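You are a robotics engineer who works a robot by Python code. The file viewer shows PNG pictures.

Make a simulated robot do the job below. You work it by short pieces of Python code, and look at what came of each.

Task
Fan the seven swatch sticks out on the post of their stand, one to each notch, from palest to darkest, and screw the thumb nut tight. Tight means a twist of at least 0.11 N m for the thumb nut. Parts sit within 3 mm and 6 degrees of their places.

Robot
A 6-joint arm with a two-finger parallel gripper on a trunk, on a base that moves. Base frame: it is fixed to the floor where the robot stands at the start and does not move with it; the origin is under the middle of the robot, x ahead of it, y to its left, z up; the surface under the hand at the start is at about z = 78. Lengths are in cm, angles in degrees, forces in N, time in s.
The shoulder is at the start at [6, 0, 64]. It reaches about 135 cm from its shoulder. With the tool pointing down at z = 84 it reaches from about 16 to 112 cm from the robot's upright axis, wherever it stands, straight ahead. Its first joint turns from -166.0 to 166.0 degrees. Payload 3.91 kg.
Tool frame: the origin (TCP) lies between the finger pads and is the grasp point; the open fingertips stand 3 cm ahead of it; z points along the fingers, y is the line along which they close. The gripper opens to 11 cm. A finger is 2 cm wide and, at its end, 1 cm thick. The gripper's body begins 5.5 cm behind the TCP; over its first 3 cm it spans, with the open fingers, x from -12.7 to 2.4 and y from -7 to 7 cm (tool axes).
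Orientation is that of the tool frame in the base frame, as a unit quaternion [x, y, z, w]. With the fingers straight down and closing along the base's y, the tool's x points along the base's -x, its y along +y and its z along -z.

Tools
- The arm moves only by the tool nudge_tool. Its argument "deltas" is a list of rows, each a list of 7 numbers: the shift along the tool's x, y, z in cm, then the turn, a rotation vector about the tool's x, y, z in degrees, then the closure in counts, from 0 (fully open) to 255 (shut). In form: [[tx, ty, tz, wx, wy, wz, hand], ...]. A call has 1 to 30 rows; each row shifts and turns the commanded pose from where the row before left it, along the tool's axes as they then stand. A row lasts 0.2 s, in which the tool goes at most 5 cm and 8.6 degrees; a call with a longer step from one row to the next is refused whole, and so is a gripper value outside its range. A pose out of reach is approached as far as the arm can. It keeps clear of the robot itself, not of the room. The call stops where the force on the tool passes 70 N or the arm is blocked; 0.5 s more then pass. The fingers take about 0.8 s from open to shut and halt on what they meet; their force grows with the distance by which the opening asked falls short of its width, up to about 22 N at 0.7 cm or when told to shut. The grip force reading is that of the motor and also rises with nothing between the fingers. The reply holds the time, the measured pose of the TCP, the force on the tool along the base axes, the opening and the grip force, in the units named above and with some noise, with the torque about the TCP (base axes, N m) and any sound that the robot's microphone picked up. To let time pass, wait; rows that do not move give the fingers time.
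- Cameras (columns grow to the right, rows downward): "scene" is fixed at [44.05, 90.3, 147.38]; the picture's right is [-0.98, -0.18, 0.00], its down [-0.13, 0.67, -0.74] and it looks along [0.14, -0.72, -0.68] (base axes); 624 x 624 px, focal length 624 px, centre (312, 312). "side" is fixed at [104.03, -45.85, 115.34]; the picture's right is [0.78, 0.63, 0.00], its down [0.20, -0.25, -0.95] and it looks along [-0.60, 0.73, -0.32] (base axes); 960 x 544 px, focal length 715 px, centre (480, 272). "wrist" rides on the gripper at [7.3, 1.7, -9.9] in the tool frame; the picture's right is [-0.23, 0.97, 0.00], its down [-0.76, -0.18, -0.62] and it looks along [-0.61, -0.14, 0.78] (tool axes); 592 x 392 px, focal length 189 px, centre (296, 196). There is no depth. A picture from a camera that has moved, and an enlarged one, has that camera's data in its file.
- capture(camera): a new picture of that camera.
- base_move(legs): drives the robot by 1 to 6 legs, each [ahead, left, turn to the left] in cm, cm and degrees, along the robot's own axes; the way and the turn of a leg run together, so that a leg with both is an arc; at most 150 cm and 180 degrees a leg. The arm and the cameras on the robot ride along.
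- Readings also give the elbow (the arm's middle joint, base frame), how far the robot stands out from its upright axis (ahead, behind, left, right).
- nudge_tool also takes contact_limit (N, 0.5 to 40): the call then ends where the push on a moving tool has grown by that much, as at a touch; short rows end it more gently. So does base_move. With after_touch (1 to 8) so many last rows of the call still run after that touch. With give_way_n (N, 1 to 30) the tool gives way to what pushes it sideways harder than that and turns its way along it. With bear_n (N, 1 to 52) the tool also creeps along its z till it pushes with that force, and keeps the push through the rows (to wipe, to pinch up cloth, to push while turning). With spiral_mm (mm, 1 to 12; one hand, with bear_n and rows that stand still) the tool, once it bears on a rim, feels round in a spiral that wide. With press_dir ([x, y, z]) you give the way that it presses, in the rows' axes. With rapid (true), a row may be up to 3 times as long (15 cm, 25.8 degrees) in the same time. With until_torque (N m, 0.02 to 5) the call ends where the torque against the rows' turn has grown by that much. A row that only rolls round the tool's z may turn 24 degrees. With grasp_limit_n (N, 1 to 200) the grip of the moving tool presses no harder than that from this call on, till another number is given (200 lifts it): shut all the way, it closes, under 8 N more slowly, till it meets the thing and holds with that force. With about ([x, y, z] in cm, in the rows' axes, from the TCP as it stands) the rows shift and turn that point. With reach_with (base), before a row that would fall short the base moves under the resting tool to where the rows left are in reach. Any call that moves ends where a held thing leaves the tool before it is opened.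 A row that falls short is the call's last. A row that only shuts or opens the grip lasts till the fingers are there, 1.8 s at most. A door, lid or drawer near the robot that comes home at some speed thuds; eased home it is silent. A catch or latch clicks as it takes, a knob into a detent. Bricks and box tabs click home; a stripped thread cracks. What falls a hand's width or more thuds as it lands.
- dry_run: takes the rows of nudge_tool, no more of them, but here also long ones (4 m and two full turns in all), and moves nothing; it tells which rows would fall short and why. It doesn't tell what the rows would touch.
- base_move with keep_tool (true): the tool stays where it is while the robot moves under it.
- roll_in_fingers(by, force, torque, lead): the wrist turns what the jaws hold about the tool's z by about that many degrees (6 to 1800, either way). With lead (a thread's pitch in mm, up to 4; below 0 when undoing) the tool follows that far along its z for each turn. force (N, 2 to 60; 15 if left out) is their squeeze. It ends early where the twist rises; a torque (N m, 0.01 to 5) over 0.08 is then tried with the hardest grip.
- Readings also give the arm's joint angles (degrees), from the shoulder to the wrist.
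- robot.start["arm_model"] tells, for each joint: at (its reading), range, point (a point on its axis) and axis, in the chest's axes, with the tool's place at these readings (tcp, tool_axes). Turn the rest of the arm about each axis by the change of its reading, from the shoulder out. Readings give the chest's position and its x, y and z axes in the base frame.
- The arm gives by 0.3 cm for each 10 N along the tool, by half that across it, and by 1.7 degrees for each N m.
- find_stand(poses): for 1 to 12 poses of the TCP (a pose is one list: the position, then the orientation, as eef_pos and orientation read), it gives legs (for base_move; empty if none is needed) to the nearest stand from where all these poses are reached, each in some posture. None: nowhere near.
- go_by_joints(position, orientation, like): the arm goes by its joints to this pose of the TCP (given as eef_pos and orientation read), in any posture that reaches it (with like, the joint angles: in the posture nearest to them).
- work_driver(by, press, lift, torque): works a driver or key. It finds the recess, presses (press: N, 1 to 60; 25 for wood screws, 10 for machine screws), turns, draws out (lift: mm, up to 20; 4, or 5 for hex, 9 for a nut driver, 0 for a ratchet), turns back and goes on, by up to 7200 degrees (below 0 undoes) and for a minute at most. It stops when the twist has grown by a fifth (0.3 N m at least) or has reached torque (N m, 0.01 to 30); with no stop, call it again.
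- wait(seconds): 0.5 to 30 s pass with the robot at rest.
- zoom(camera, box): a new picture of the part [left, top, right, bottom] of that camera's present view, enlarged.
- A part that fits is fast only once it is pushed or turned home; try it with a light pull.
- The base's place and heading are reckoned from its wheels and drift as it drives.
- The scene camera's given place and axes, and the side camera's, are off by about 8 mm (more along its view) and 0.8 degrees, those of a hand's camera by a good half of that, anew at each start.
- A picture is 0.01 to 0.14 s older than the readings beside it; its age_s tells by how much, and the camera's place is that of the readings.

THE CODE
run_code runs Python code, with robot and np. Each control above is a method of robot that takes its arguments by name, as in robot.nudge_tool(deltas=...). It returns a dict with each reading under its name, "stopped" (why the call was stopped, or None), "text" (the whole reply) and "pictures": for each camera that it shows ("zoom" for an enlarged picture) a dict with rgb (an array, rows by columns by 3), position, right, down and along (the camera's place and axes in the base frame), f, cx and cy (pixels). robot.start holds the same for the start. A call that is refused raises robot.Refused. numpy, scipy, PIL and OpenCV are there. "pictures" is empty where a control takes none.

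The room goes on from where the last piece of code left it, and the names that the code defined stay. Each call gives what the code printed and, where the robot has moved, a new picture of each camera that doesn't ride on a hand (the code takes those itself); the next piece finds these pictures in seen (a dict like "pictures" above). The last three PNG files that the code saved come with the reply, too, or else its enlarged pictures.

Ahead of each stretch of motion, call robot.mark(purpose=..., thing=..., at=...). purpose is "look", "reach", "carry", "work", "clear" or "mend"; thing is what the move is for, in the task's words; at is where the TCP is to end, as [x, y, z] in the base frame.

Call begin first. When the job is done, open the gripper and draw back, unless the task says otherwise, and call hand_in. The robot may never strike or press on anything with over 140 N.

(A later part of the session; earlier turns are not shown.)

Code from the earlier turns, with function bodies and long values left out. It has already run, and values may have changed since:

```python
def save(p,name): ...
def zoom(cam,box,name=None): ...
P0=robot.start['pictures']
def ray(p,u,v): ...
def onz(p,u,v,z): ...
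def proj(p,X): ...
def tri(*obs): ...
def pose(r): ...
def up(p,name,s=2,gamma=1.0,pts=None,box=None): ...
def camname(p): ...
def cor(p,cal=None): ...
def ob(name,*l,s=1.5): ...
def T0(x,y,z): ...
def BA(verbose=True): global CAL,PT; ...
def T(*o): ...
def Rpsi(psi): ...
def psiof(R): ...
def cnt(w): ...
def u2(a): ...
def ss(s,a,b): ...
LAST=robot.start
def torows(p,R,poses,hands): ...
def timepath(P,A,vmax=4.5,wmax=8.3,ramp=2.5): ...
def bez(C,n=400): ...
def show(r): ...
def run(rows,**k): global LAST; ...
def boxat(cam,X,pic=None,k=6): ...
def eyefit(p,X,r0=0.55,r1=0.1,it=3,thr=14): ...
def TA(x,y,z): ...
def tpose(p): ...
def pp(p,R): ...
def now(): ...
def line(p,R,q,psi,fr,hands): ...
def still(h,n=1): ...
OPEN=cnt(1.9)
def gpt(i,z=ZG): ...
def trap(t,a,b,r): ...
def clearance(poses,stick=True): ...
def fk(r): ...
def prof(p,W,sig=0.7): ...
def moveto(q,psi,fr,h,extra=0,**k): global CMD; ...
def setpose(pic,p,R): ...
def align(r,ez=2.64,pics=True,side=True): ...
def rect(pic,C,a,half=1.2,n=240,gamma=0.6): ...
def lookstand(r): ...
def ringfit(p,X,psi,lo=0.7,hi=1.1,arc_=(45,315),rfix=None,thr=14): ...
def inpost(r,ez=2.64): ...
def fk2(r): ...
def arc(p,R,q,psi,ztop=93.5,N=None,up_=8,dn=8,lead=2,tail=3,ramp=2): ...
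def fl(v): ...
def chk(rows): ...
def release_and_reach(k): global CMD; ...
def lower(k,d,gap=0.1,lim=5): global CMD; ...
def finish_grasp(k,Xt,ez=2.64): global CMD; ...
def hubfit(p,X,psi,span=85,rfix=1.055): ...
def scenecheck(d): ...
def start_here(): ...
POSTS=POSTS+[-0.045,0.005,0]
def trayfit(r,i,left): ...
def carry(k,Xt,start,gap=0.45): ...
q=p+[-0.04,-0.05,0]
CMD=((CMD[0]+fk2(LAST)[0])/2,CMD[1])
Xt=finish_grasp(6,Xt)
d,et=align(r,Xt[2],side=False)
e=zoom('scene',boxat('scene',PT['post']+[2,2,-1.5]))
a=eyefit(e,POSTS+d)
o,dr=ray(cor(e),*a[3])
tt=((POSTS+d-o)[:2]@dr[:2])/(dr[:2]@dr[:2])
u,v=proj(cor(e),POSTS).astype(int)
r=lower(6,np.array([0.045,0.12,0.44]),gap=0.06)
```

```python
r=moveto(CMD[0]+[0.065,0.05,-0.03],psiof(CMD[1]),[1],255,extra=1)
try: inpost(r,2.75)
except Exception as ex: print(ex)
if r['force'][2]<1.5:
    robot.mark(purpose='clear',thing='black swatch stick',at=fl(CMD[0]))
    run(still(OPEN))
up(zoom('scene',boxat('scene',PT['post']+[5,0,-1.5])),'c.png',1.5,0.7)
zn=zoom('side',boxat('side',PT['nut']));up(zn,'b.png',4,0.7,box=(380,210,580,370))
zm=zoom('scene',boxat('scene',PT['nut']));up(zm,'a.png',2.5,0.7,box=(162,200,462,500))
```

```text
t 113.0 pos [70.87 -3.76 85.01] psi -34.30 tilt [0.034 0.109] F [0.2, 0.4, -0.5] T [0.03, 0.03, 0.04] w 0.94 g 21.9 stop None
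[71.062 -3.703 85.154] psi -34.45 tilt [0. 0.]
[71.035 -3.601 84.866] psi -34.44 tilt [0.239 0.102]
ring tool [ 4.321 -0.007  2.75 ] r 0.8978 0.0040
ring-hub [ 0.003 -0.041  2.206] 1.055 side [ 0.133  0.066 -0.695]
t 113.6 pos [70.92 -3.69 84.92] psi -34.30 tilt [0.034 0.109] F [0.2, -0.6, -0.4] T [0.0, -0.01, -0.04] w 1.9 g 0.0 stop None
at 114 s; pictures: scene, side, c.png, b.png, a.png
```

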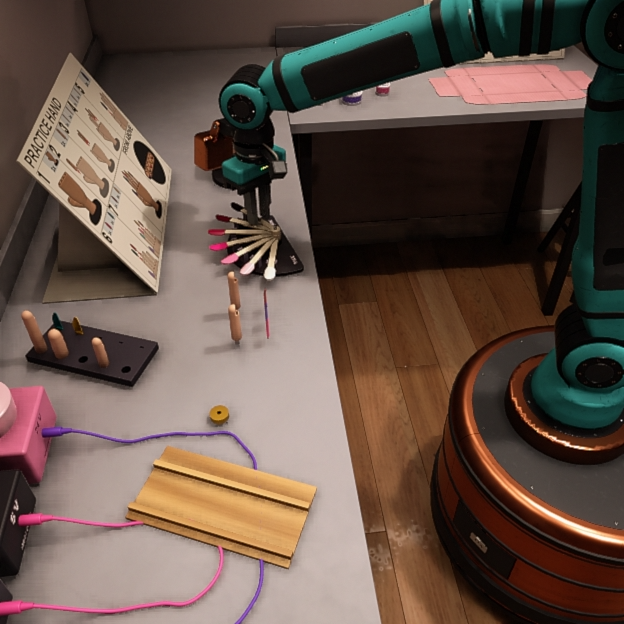

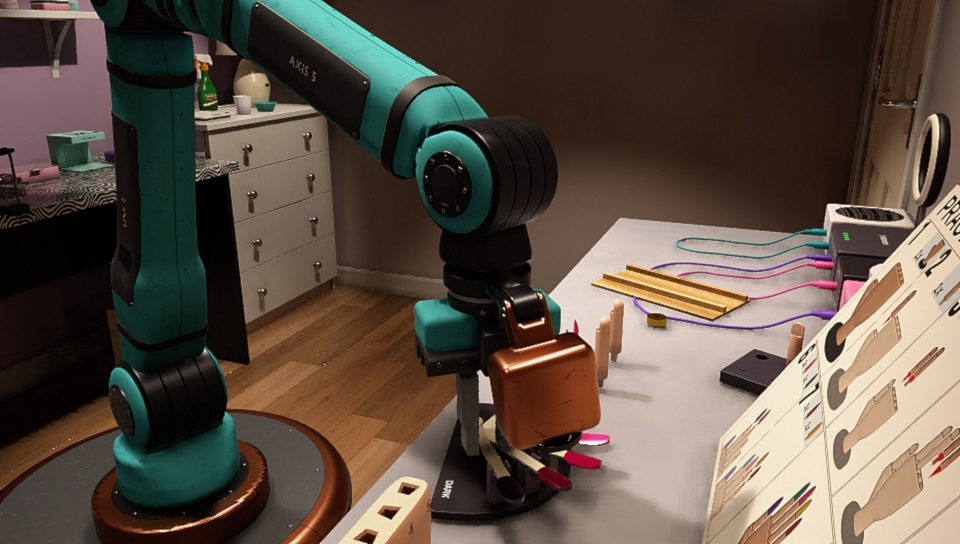

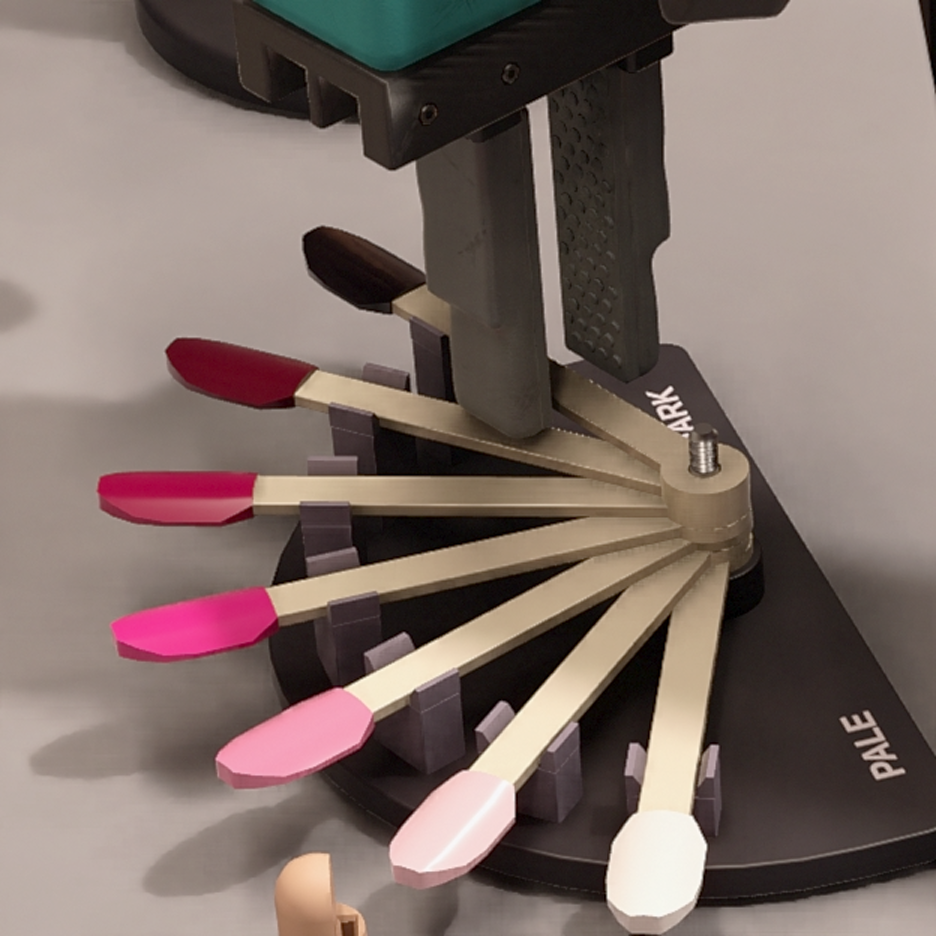

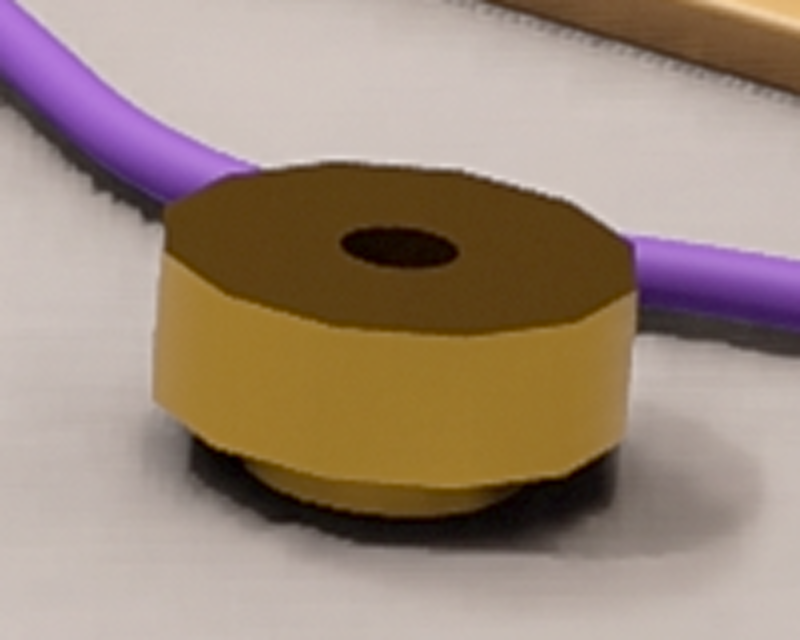

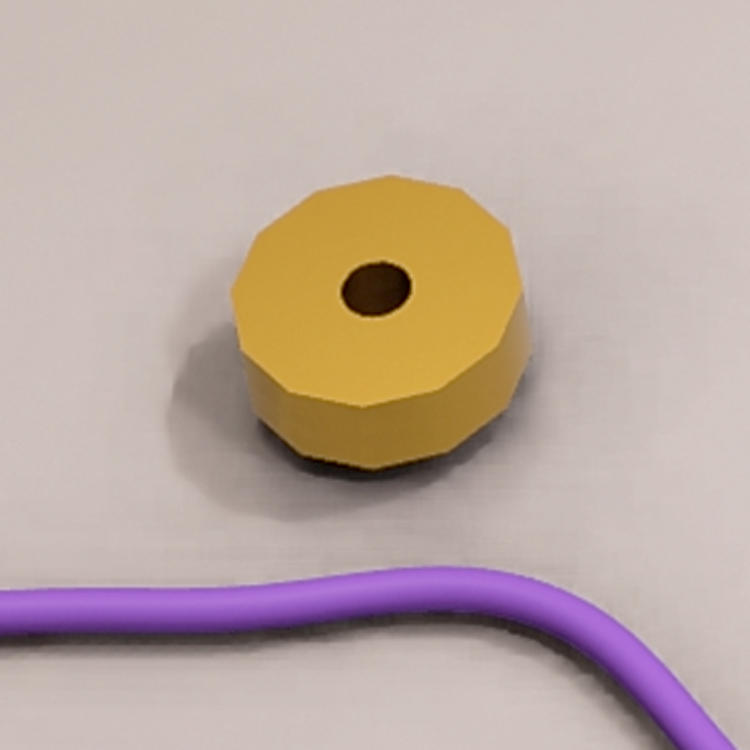

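```python
V=np.array([(391,175),(461,189),(511,231),(523,291),(498,349),(438,392),(363,407),(291,392),(241,349),(230,290),(258,232),(317,190)])/2.5+[162,200]
NUT,err=T((zm,376.5/2.5+162,289/2.5+200),(zn,400/4+380,247.5/4+210));print(NUT,err,PT['nut'])
W=np.array([onz(cor(zm),u,v,NUT[2]) for u,v in V])-NUT
ang=np.degrees(np.arctan2(W[:,1],W[:,0]));print(np.hypot(W[:,0],W[:,1]),ang%30)
va=np.degrees(np.angle(np.exp(12j*np.radians(ang)).mean()))/12;PSN=(va+15)%30+30;print(va,PSN)
S=cor(P0['scene']);print('pink box',onz(S,55,430,79),onz(S,40,484,78),'cable',onz(cor(zm),430/2.5+162,585/2.5+200,78.2))
g=np.array([NUT[0]+0.12,NUT[1],81.55]);st=(fk2(LAST)[0]+[0,0,0.08],CMD[1])
poses=arc(*st,g,PSN,N=20);n=len(poses);H=OPEN+(cnt(3.7)-OPEN)*ss(np.arange(1,n+1),3,9)
rows=torows(*st,poses,H);chk(rows);print(clearance(poses,False).round(1))
```

```text
[66.041 39.359 79.293] 0.0 [66.052 39.311 79.302]
[1.343 1.347 1.354 1.352 1.377 1.374 1.358 1.351 1.352 1.344 1.346 1.349] [10.693 11.019 10.321  9.216  9.92  10.466 11.417 11.646 11.071 10.664 10.428 10.456]
10.610438084920377 55.610438084920375
pink box [87.095 45.925 79.   ] [85.563 53.47  78.   ] cable [64.948 41.726 78.2  ]
20 rows, max step [4.13 6.93]
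[ 3.3  3.3  4.   6.3  9.9 11.1  7.7  4.7  3.7  3.7  4.2  4.2  5.3  7.4  9.4 10.   9.2  8.5  8.2  8.1]
at 114 s; pictures: none, as the robot has not moved
```

```python
robot.mark(purpose='reach',thing='thumb nut',at=fl(g))
r=run(rows);CMD=poses[-1];pp(*CMD);pp(*fk2(r))
def nutfit(r,X0):
    p,R=fk2(r);c=setpose(robot.capture(camera='wrist')['pictures']['wrist'],p,R)
    w=setpose(zoom('wrist',boxat('wrist',X0,c)),p,R);X,rad,e,uv,E=eyefit(w,X0,r0=0.7,r1=0.02,it=4,thr=12);print('nut hole in tool',R.T@(X-p),round(rad,4),round(e,4));up(w,'c.png',1.5,0.7,pts=E);return R.T@(X-p),w
Nt,w=nutfit(r,np.array([g[0],g[1],79.25]))
up(zoom('side',boxat('side',PT['post']+[4,1,-1.5],k=3.6)),'a.png',1,0.7)
up(zoom('side',boxat('side',PT['nut'])),'b.png',2,0.7,box=(240,136,720,408))
```

```text
t 118.7 pos [65.9  39.1  81.66] psi 55.79 tilt [-0.054  0.101] F [0.3, -0.3, 0.5] T [0.01, -0.03, -0.01] w 3.6 g 0.0 stop None
[66.161 39.359 81.55 ] psi 55.61 tilt [0. 0.]
[65.955 39.22  81.564] psi 55.96 tilt [0.137 0.158]
nut hole in tool [-0.196 -0.073  2.315] 0.323 0.0003
at 119 s; pictures: scene, side, c.png, a.png, b.png
```

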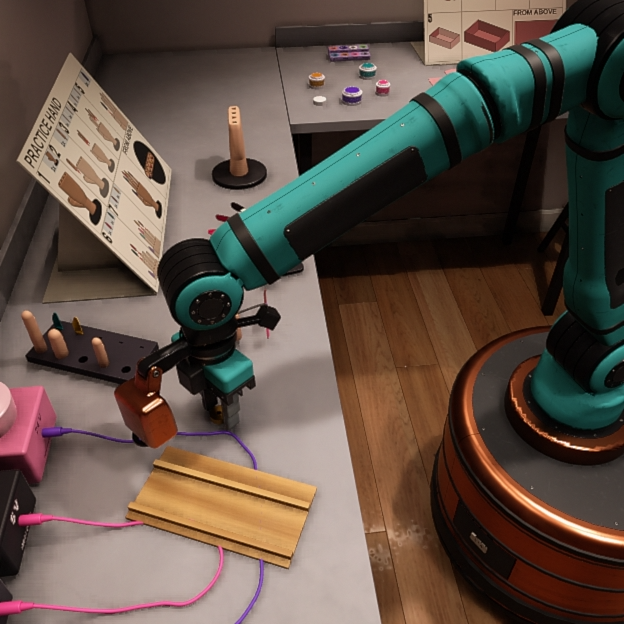

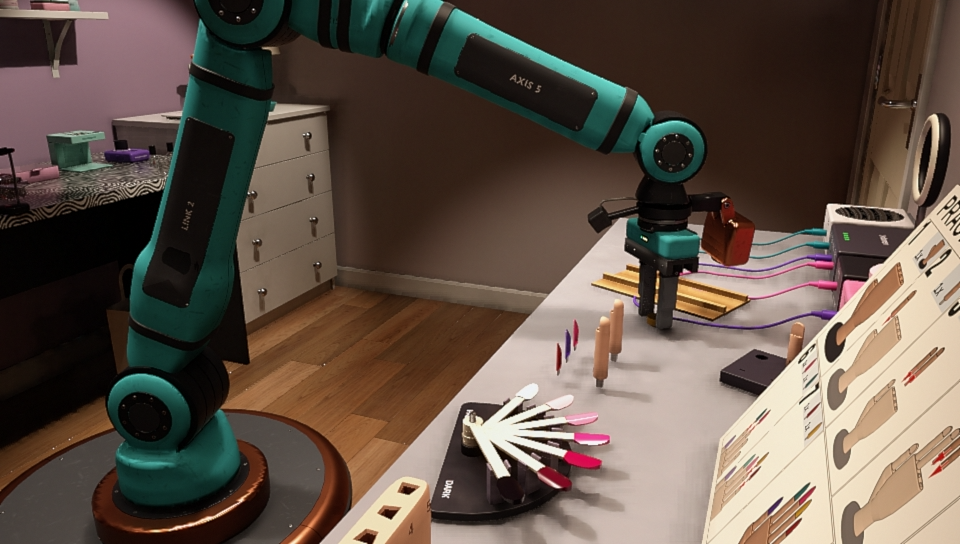

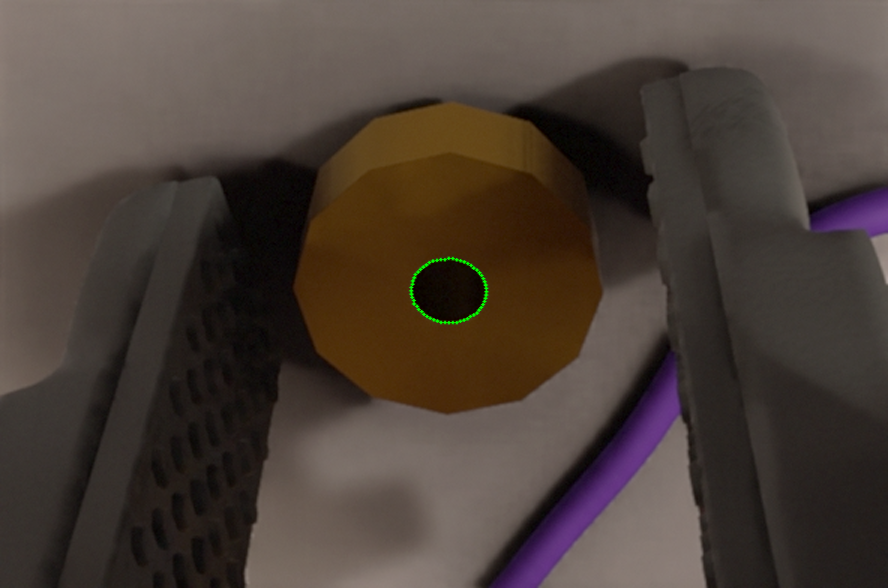

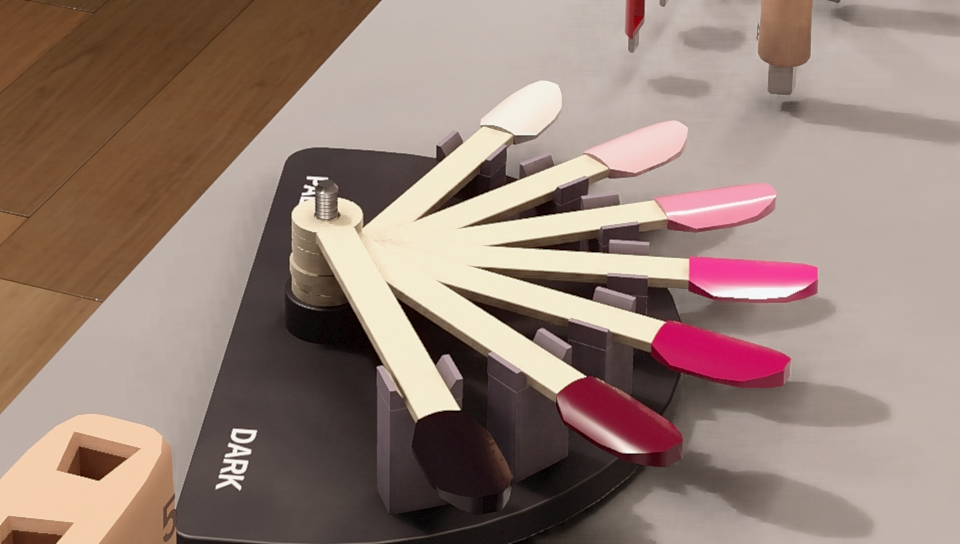

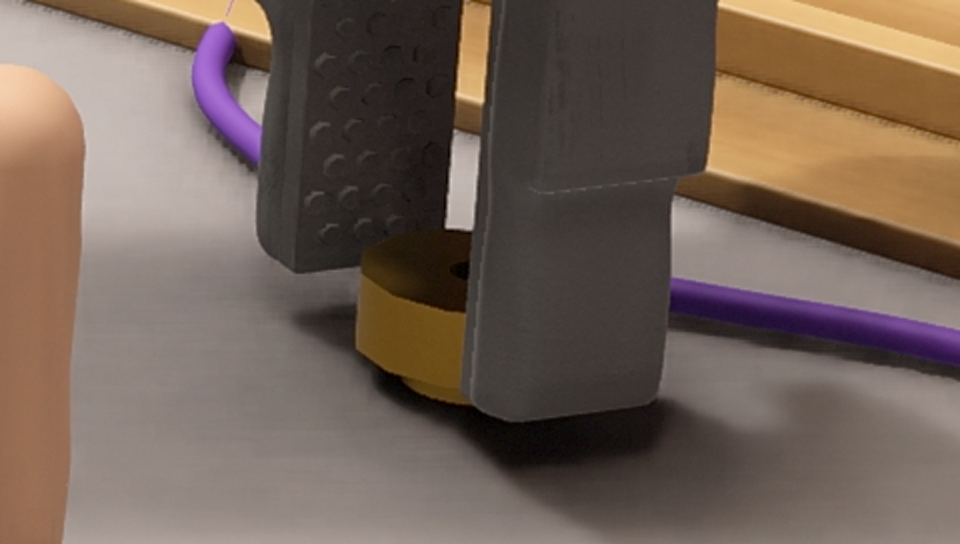

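```python
p,R=fk2(LAST)
V2=np.array([(449,152),(525,171),(581,221),(602,290),(579,357),(522,401),(451,414),(375,397),(317,352),(294,285),(315,217),(373,169)])/1.5
W=np.array([onz(cor(w),u,v,79.25) for u,v in V2]);C=W.mean(0);rad=np.hypot(*(W-C)[:,:2].T).mean();print(rad,R.T@(C-p),np.degrees(np.arctan2(*(W-C)[:,1::-1].T)).round(1)%30)
print('scene hole r',eyefit(zm,NUT,r0=.7,r1=.02)[1])
assert abs(rad-1.353)<0.025
q=CMD[0]+CMD[1]@[-0.19,-0.06,0.08]
r=run(line(*CMD,q,PSN,[1],[cnt(3.7)])+still(cnt(3.7))+still(255));CMD=(q,CMD[1]);pp(*CMD);pp(*fk2(r))
p,R=fk2(r);Nt,w=nutfit(r,np.array([p[0],p[1],79.25]))
up(zoom('side',boxat('side',PT['nut'])),'b.png',2,0.7,box=(240,136,720,408))
up(zoom('scene',boxat('scene',PT['nut'])),'a.png',2.5,0.7,box=(162,162,462,462))
```

```text
1.3221706106970432 [-0.177 -0.07   2.314] [11.8 13.4 13.9 12.5 11.  11.2 12.8 12.  11.9 10.9 10.  10.1]
scene hole r 0.32373669500853963
Traceback (most recent call last):
  File "code54", line 5, in <module>
    assert abs(rad-1.353)<0.025
           ^^^^^^^^^^^^^^^^^^^^
AssertionError
at 119 s; pictures: none, as the robot has not moved
```

```python
sn=zoom('side',boxat('side',PT['nut']));o=R.T@(cor(w)['position']-p)
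obs=np.array([(296,272),(463,395)])/2+[240,136]
for zt in (2.2,2.3,2.4,2.5,2.6):
    N_=o+(Nt-o)*(zt-o[2])/(Nt[2]-o[2]);pt=NUT-R@N_
    print(N_,(proj(cor(sn),np.array([pt+R@[1,1.8,3],pt+R@[1,-1.8,3]]))-obs).ravel())
```

```text
[-0.126 -0.053  2.2  ] [4.13  8.964 1.757 5.958]
[-0.187 -0.071  2.3  ] [ 1.661  4.971 -0.768  1.849]
[-0.248 -0.088  2.4  ] [-0.809  0.976 -3.295 -2.264]
[-0.309 -0.106  2.5  ] [-3.281 -3.022 -5.823 -6.379]
[-0.37  -0.123  2.6  ] [ -5.755  -7.023  -8.354 -10.497]
at 119 s; pictures: 297_zoom.png
```

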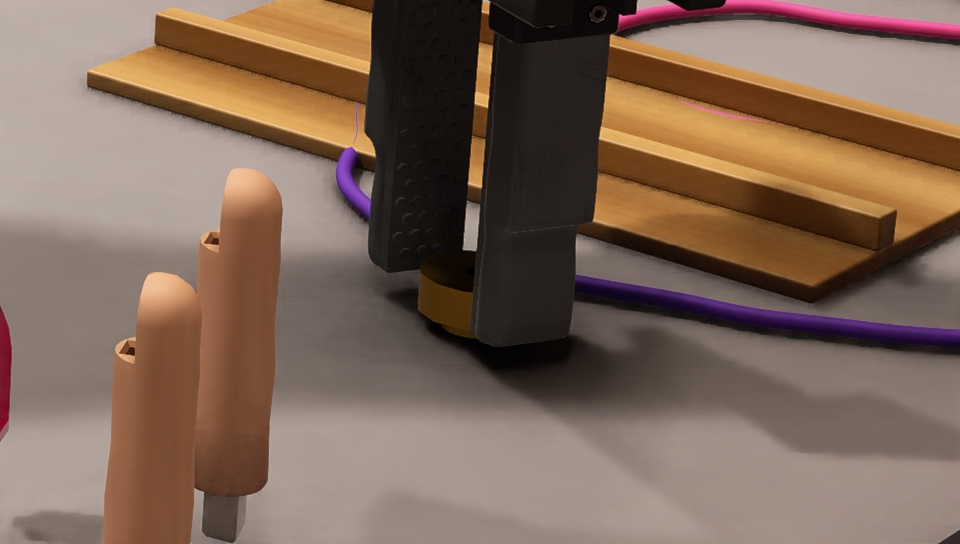

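```python
q=CMD[0]+CMD[1]@[-0.22,-0.07,0.12]
r=run(line(*CMD,q,PSN,[1],[cnt(3.7)])+still(cnt(3.7))+still(255));CMD=(q,CMD[1]);pp(*CMD);pp(*fk2(r))
p,R=fk2(r);Nt,w=nutfit(r,np.array([p[0],p[1],79.21]))
up(zoom('side',boxat('side',PT['nut'])),'b.png',2,0.7,box=(240,136,720,408))
up(zoom('scene',boxat('scene',PT['nut'])),'a.png',2.5,0.7,box=(162,162,462,462))
```

```text
t 119.6 pos [66.1  39.29 81.46] psi 55.79 tilt [-0.054  0.101] F [-0.2, -0.5, 0.4] T [0.02, 0.0, 0.03] w 2.57 g 21.4 stop None
[66.343 39.501 81.43 ] psi 55.61 tilt [0. 0.]
[66.12  39.33  81.492] psi 55.96 tilt [0.137 0.152]
nut hole in tool [-0.104 -0.02   2.283] 0.3258 0.0029
at 120 s; pictures: scene, side, c.png, b.png, a.png
```

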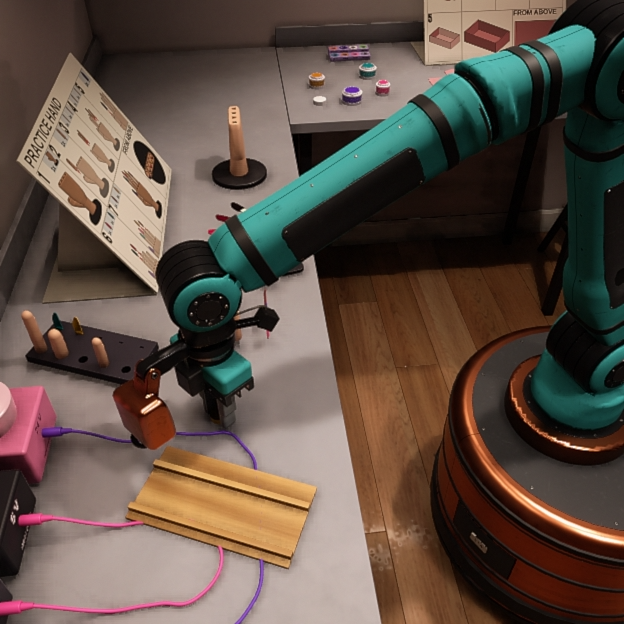

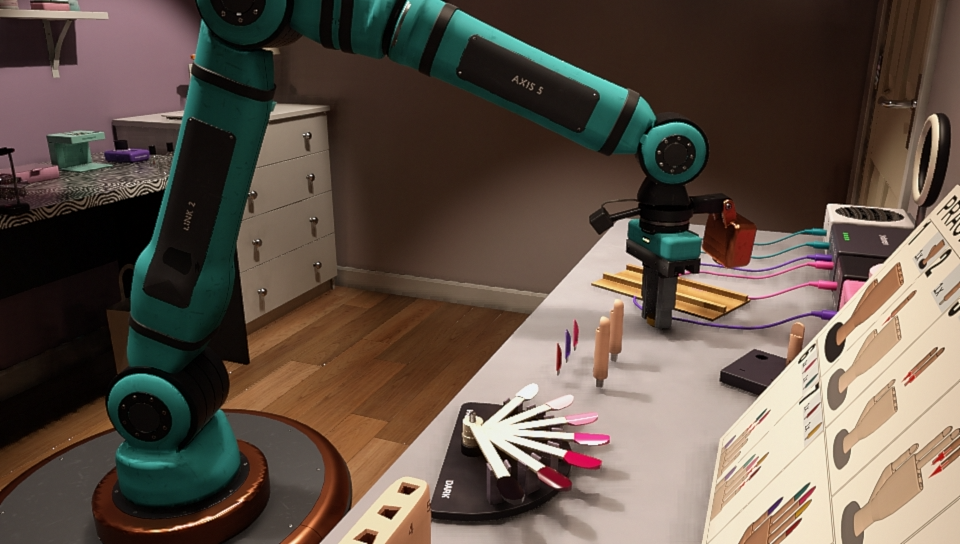

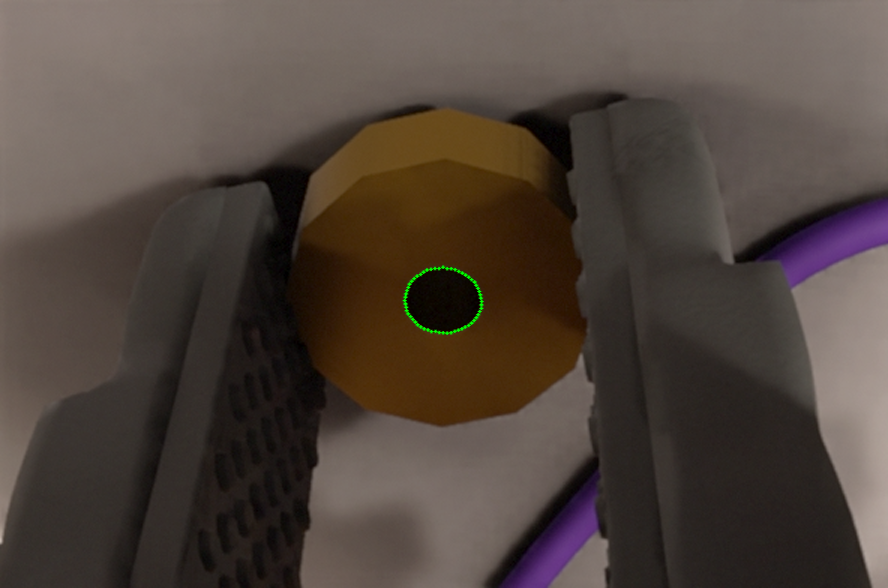

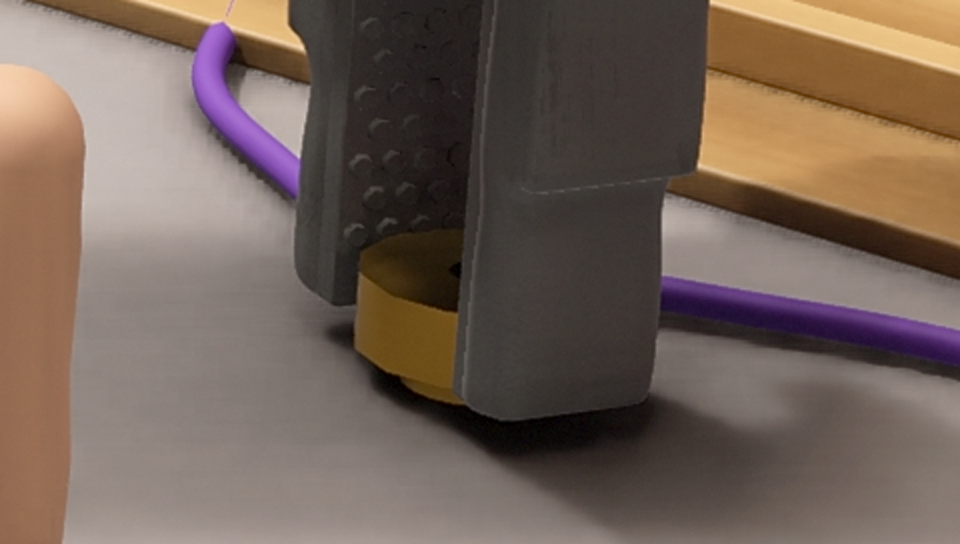

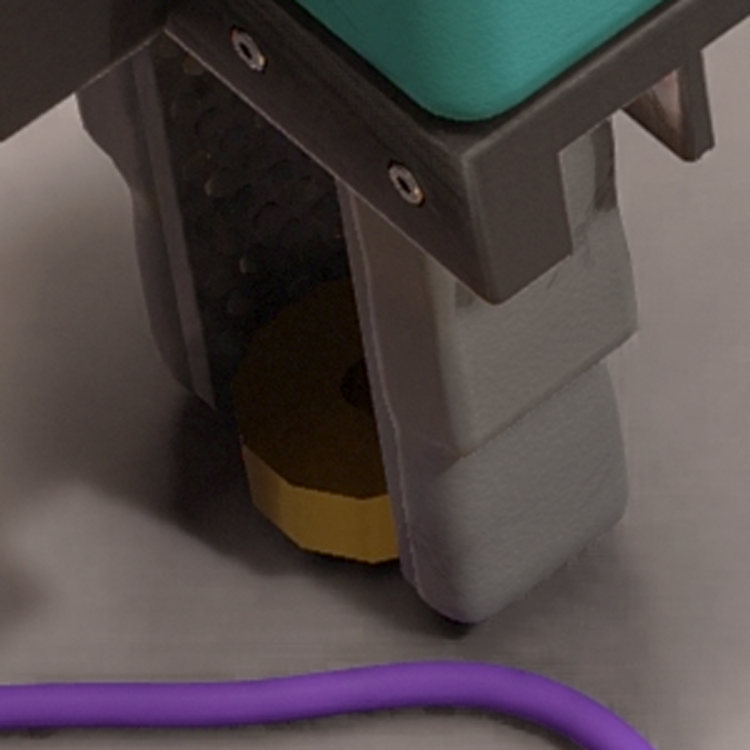

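```python
Nt=np.array([-0.07,-0.01,2.22]);PO=np.array([67.44,-1.16,82.9]);PSI=140
q=PO-Rpsi(PSI)@Nt+[0,0,1.3+0.7];st=(fk2(LAST)[0],CMD[1])
poses=arc(*st,q,PSI,N=19,ztop=94,dn=7);rows=torows(*st,poses,[255]*len(poses));chk(rows);cl=clearance(poses,False);print(q,cl.min());assert cl.min()>2.5
robot.mark(purpose='carry',thing='thumb nut',at=fl(q-[0,0,0.9]))
r=run(rows);CMD=poses[-1];pp(*CMD);pp(*fk2(r));print(r['text'])
p,R=fk2(r);Nt2,w=nutfit(r,p+R@Nt)
c=setpose(robot.capture(camera='wrist')['pictures']['wrist'],p,R);w2=setpose(zoom('wrist',boxat('wrist',PO-[0,0,0.5],c)),p,R);up(w2,'c.png',1.5,0.6)
s=zoom('side',boxat('side',POSTS));e=zoom('scene',boxat('scene',POSTS))
up(s,'a.png',2,0.6,box=(280,72,680,472),pts=proj(cor(s),POSTS+np.outer([0,.7,2],[0,0,1])));up(e,'b.png',3,0.6,box=(182,162,442,442),pts=proj(cor(e),POSTS+np.outer([0,.7,2],[0,0,1])))
```

```text
19 rows, max step [4.39 7.03]
[67.487 -1.213 87.12 ] 4.162020184484248
t 124.3 pos [67.54 -1.41 87.12] psi 140.27 tilt [0.039 0.108] F [-0.2, 0.5, 0.7] T [-0.01, -0.06, 0.01] w 2.56 g 22.3 stop None
[67.487 -1.213 87.12 ] psi 140.00 tilt [0. 0.]
[67.642 -1.245 87.041] psi 140.23 tilt [0.156 0.203]
t: 124.3
eef_pos: [67.54, -1.41, 87.12]
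orientation: [0.941, -0.34, 0.0, -0.001]
force: [-0.2, 0.5, 0.7]
torque: [-0.01, -0.06, 0.01]
gripper_width: 2.56
grip_force: 22.3
joint angles: [1.4, 3.6, 0.0, 107.1, 0.2, 69.1, -141.7]
elbow: [14.29, 0.11, 123.14]
joints allow a turn about the tool's z of: [310.0, -30.0]
robot x, y, heading: [-0.32, 0.05, 0.2]
stands out: [74.4, 30.5, 30.5, 30.5]
chest position: [6.2, 0.02, 63.89]
chest axes: [[1.0, 0.0, -0.0033], [0.0, 1.0, 0.0001], [0.0033, -0.0001, 1.0]]
nut hole in tool [-0.059 -0.02   2.22 ] 0.3259 0.0082
at 124 s; pictures: scene, side, c.png, a.png, b.png
```

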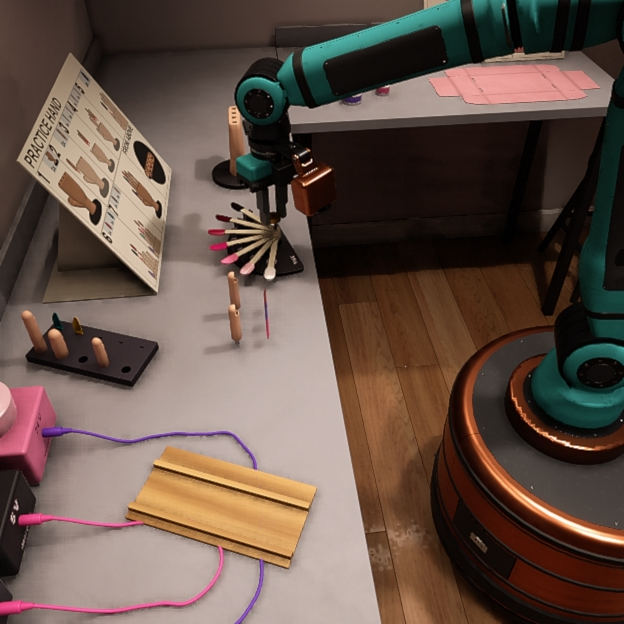

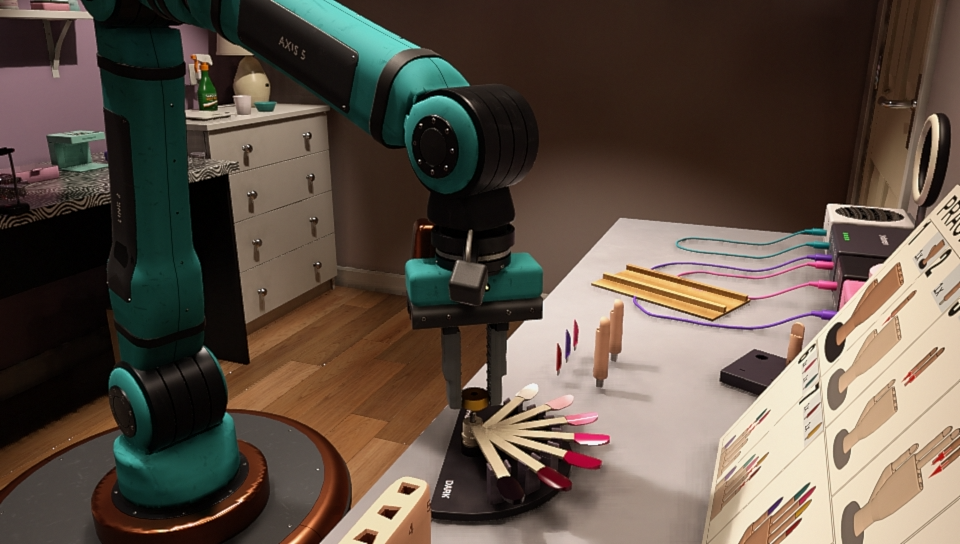

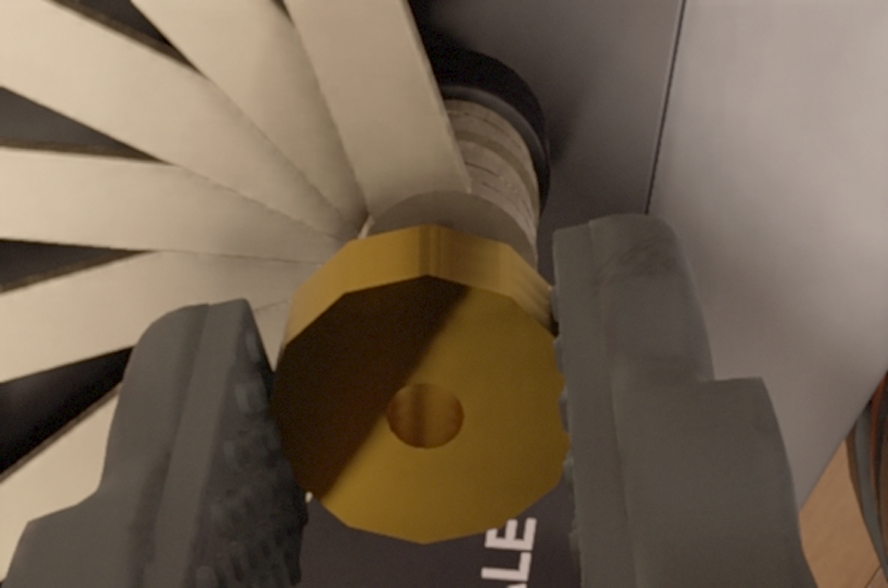

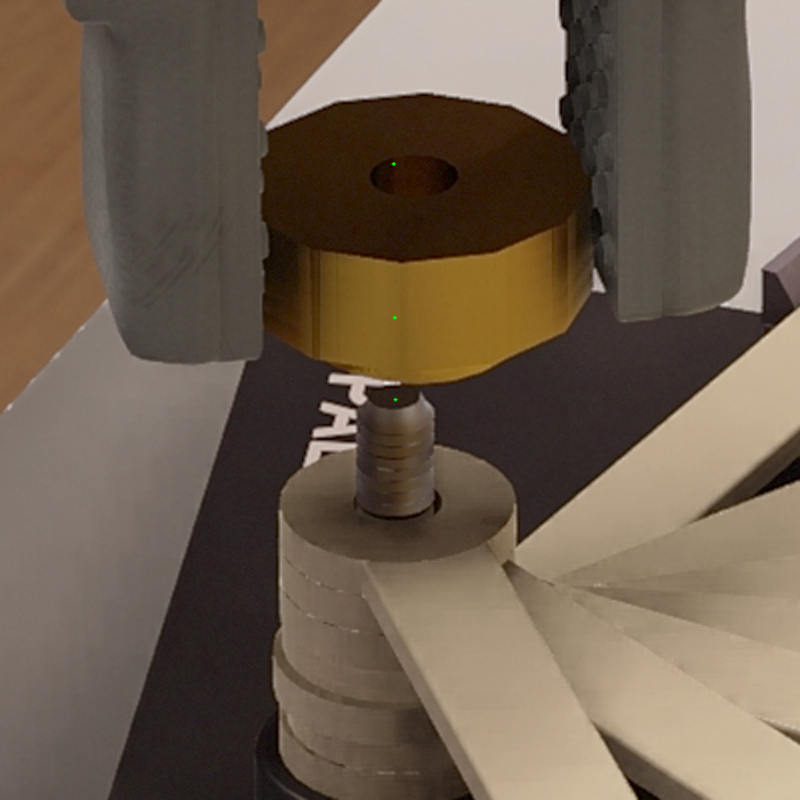

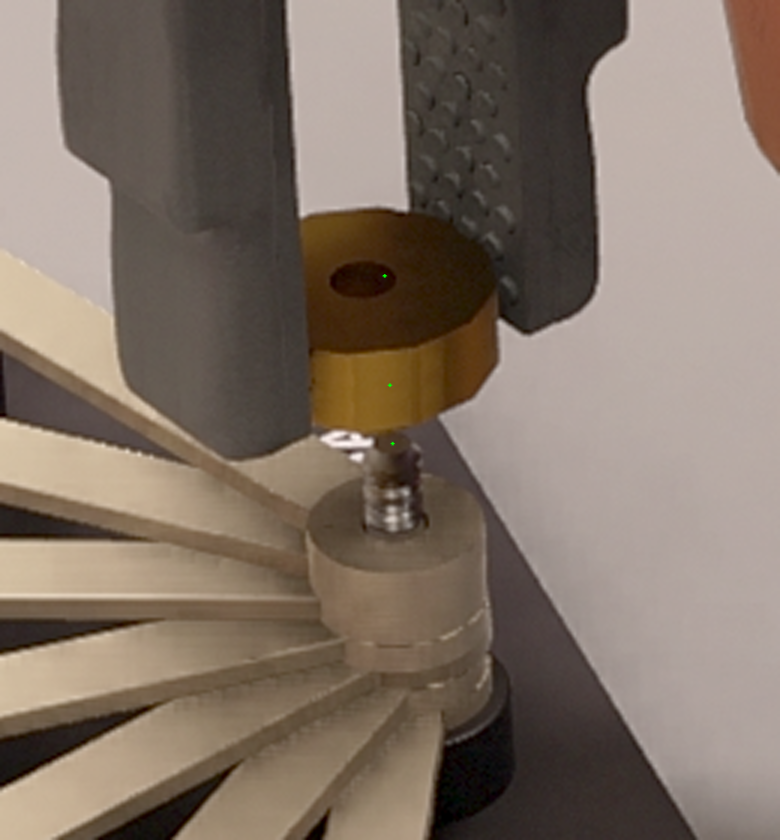

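```python
X,err=T((s,414/2+280,176/2+72),(e,363/3+182,279/3+162));dn_=X-POSTS;print(dn_,err)
def nutcheck(guess):
    global s,e
    s=zoom('side',boxat('side',POSTS));e=zoom('scene',boxat('scene',POSTS));out=None
    try:
        def br(p): q=dict(p);q['rgb']=((p['rgb']/255.)**0.5*255).astype(np.uint8);return q
        a=eyefit(br(s),POSTS+guess,r0=.6,r1=.05,thr=9);b=eyefit(br(e),POSTS+guess,r0=.55,r1=.05,thr=9)
        X,err=T((s,*a[3]),(e,*b[3]));out=X-POSTS;print('nut top - post top',out,err,round(a[1],3),round(b[1],3))
    except Exception as ex: print(ex);X=POSTS+guess
    L=np.array([POSTS,POSTS+[0,0,X[2]-POSTS[2]],X])
    up(s,'a.png',2,0.6,box=(280,72,680,472),pts=proj(cor(s),L));up(e,'b.png',3,0.6,box=(182,182,442,442),pts=proj(cor(e),L));return out
nutcheck(dn_)
assert np.abs(dn_[:2]).max()<0.35 and 1.7<dn_[2]<2.2
q=CMD[0]-[dn_[0],dn_[1],dn_[2]-1.42]
r=moveto(q,PSI,[.5,1],255,extra=1)
dn_=nutcheck(np.array([0,0,1.42]))
```

```text
[0.206 0.012 1.955] 0.02
nut top - post top [ 0.202 -0.024  1.93 ] 0.03 0.396 0.327
t 125.1 pos [67.37 -1.35 86.49] psi 140.27 tilt [0.078 0.215] F [0.5, -0.5, -0.3] T [0.0, 0.0, 0.01] w 2.56 g 22.6 stop None
[67.281 -1.224 86.585] psi 140.00 tilt [0. 0.]
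[67.519 -1.136 86.489] psi 140.23 tilt [0.256 0.201]
nut top - post top [0.013 0.096 1.327] 0.02 0.342 0.333
at 125 s; pictures: scene, side, a.png, b.png
```

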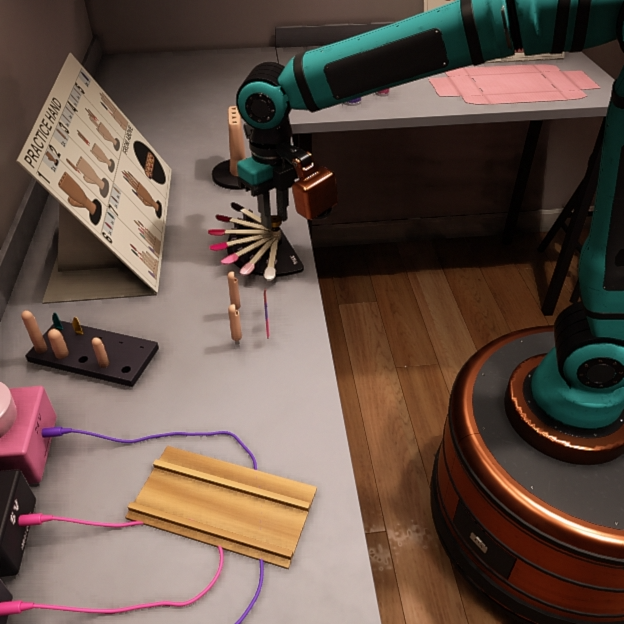

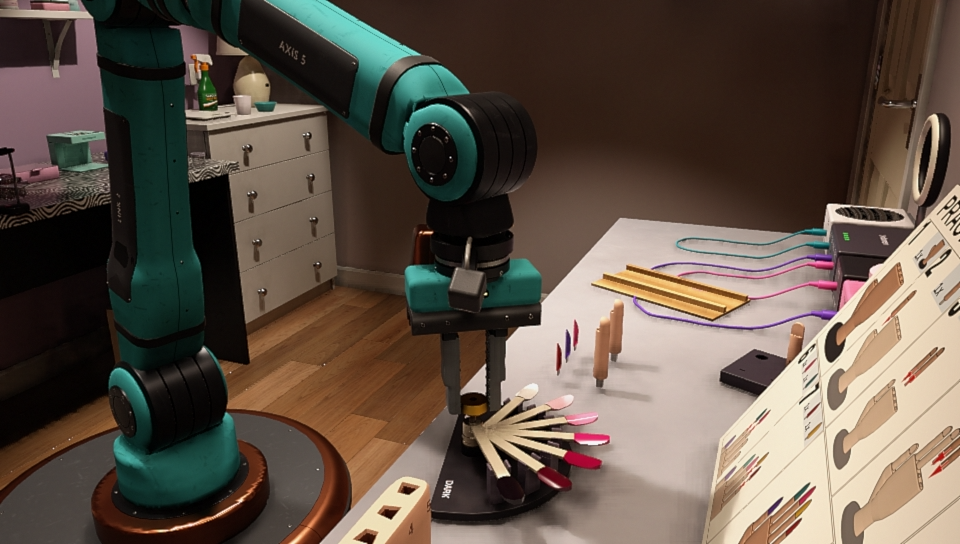

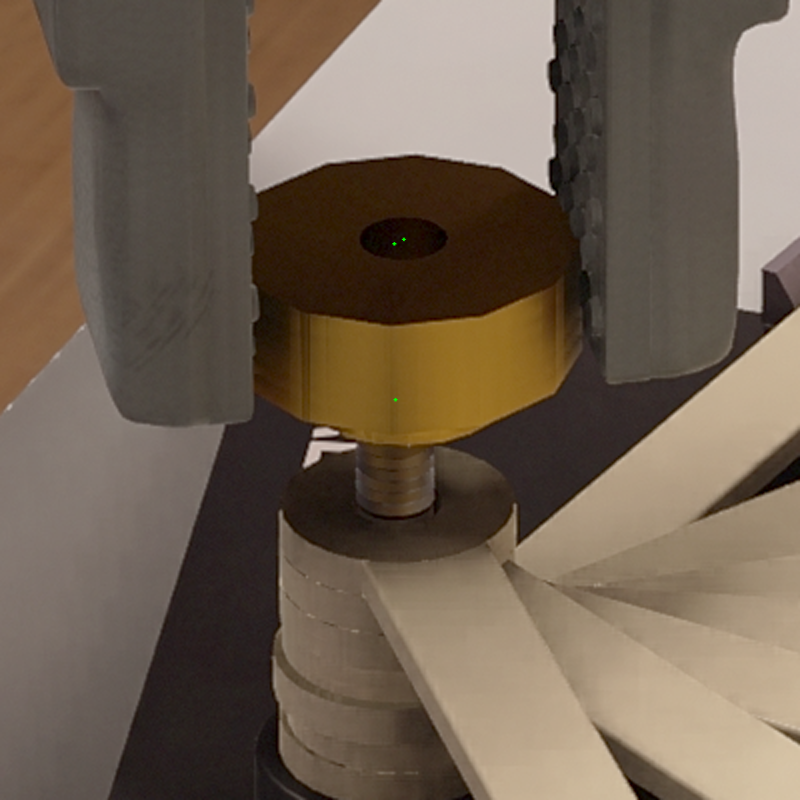

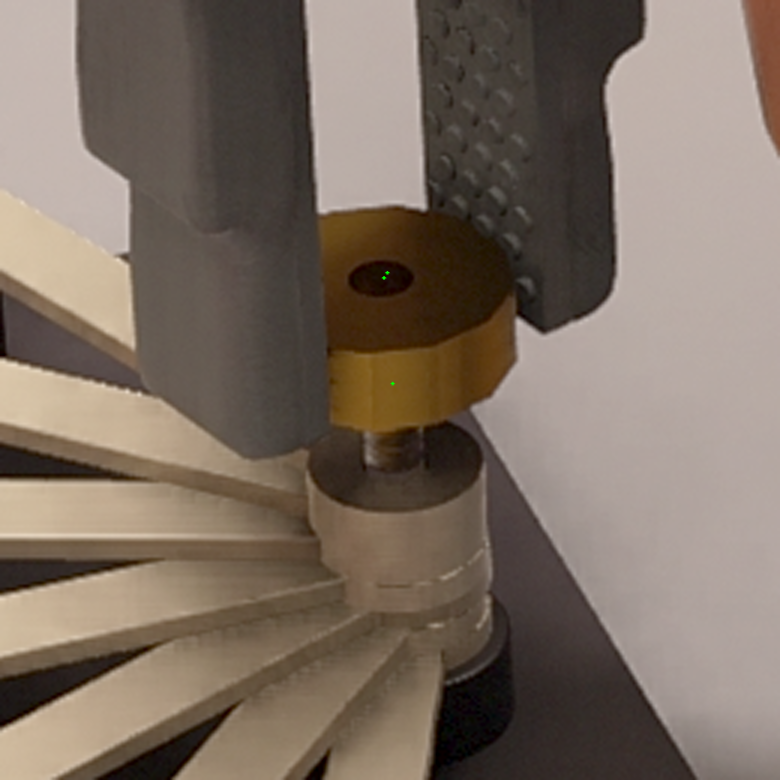

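```python
p,R=CMD;q=p+[-0.02,-0.085,0];f0=fk2(LAST)[0]
poses=[(q-[0,0,z],R) for z in np.arange(0,0.73,0.08)]
r=run(torows(p,R,poses,[255]*len(poses)),contact_limit=3);pp(*fk2(r));print(fk2(r)[0]-f0)
dn_=nutcheck(np.array([0,0,1.33+fk2(r)[0][2]-f0[2]]))
```

```text
t 127.5 pos [67.24 -1.47 86.03] psi 140.27 tilt [0.078 0.215] F [0.1, 0.3, -1.9] T [0.02, -0.03, 0.03] w 2.56 g 21.8 stop stopped in row 10: the force on the tool changed by as much as was asked; the commanded pose now lies on the row's line, as far along as the tool got
[67.42  -1.232 85.918] psi 140.23 tilt [0.15  0.196]
[-0.099 -0.096 -0.571]
nut top - post top [-0.039  0.05   0.824] 0.02 0.337 0.329
at 128 s; pictures: scene, side, a.png, b.png
```

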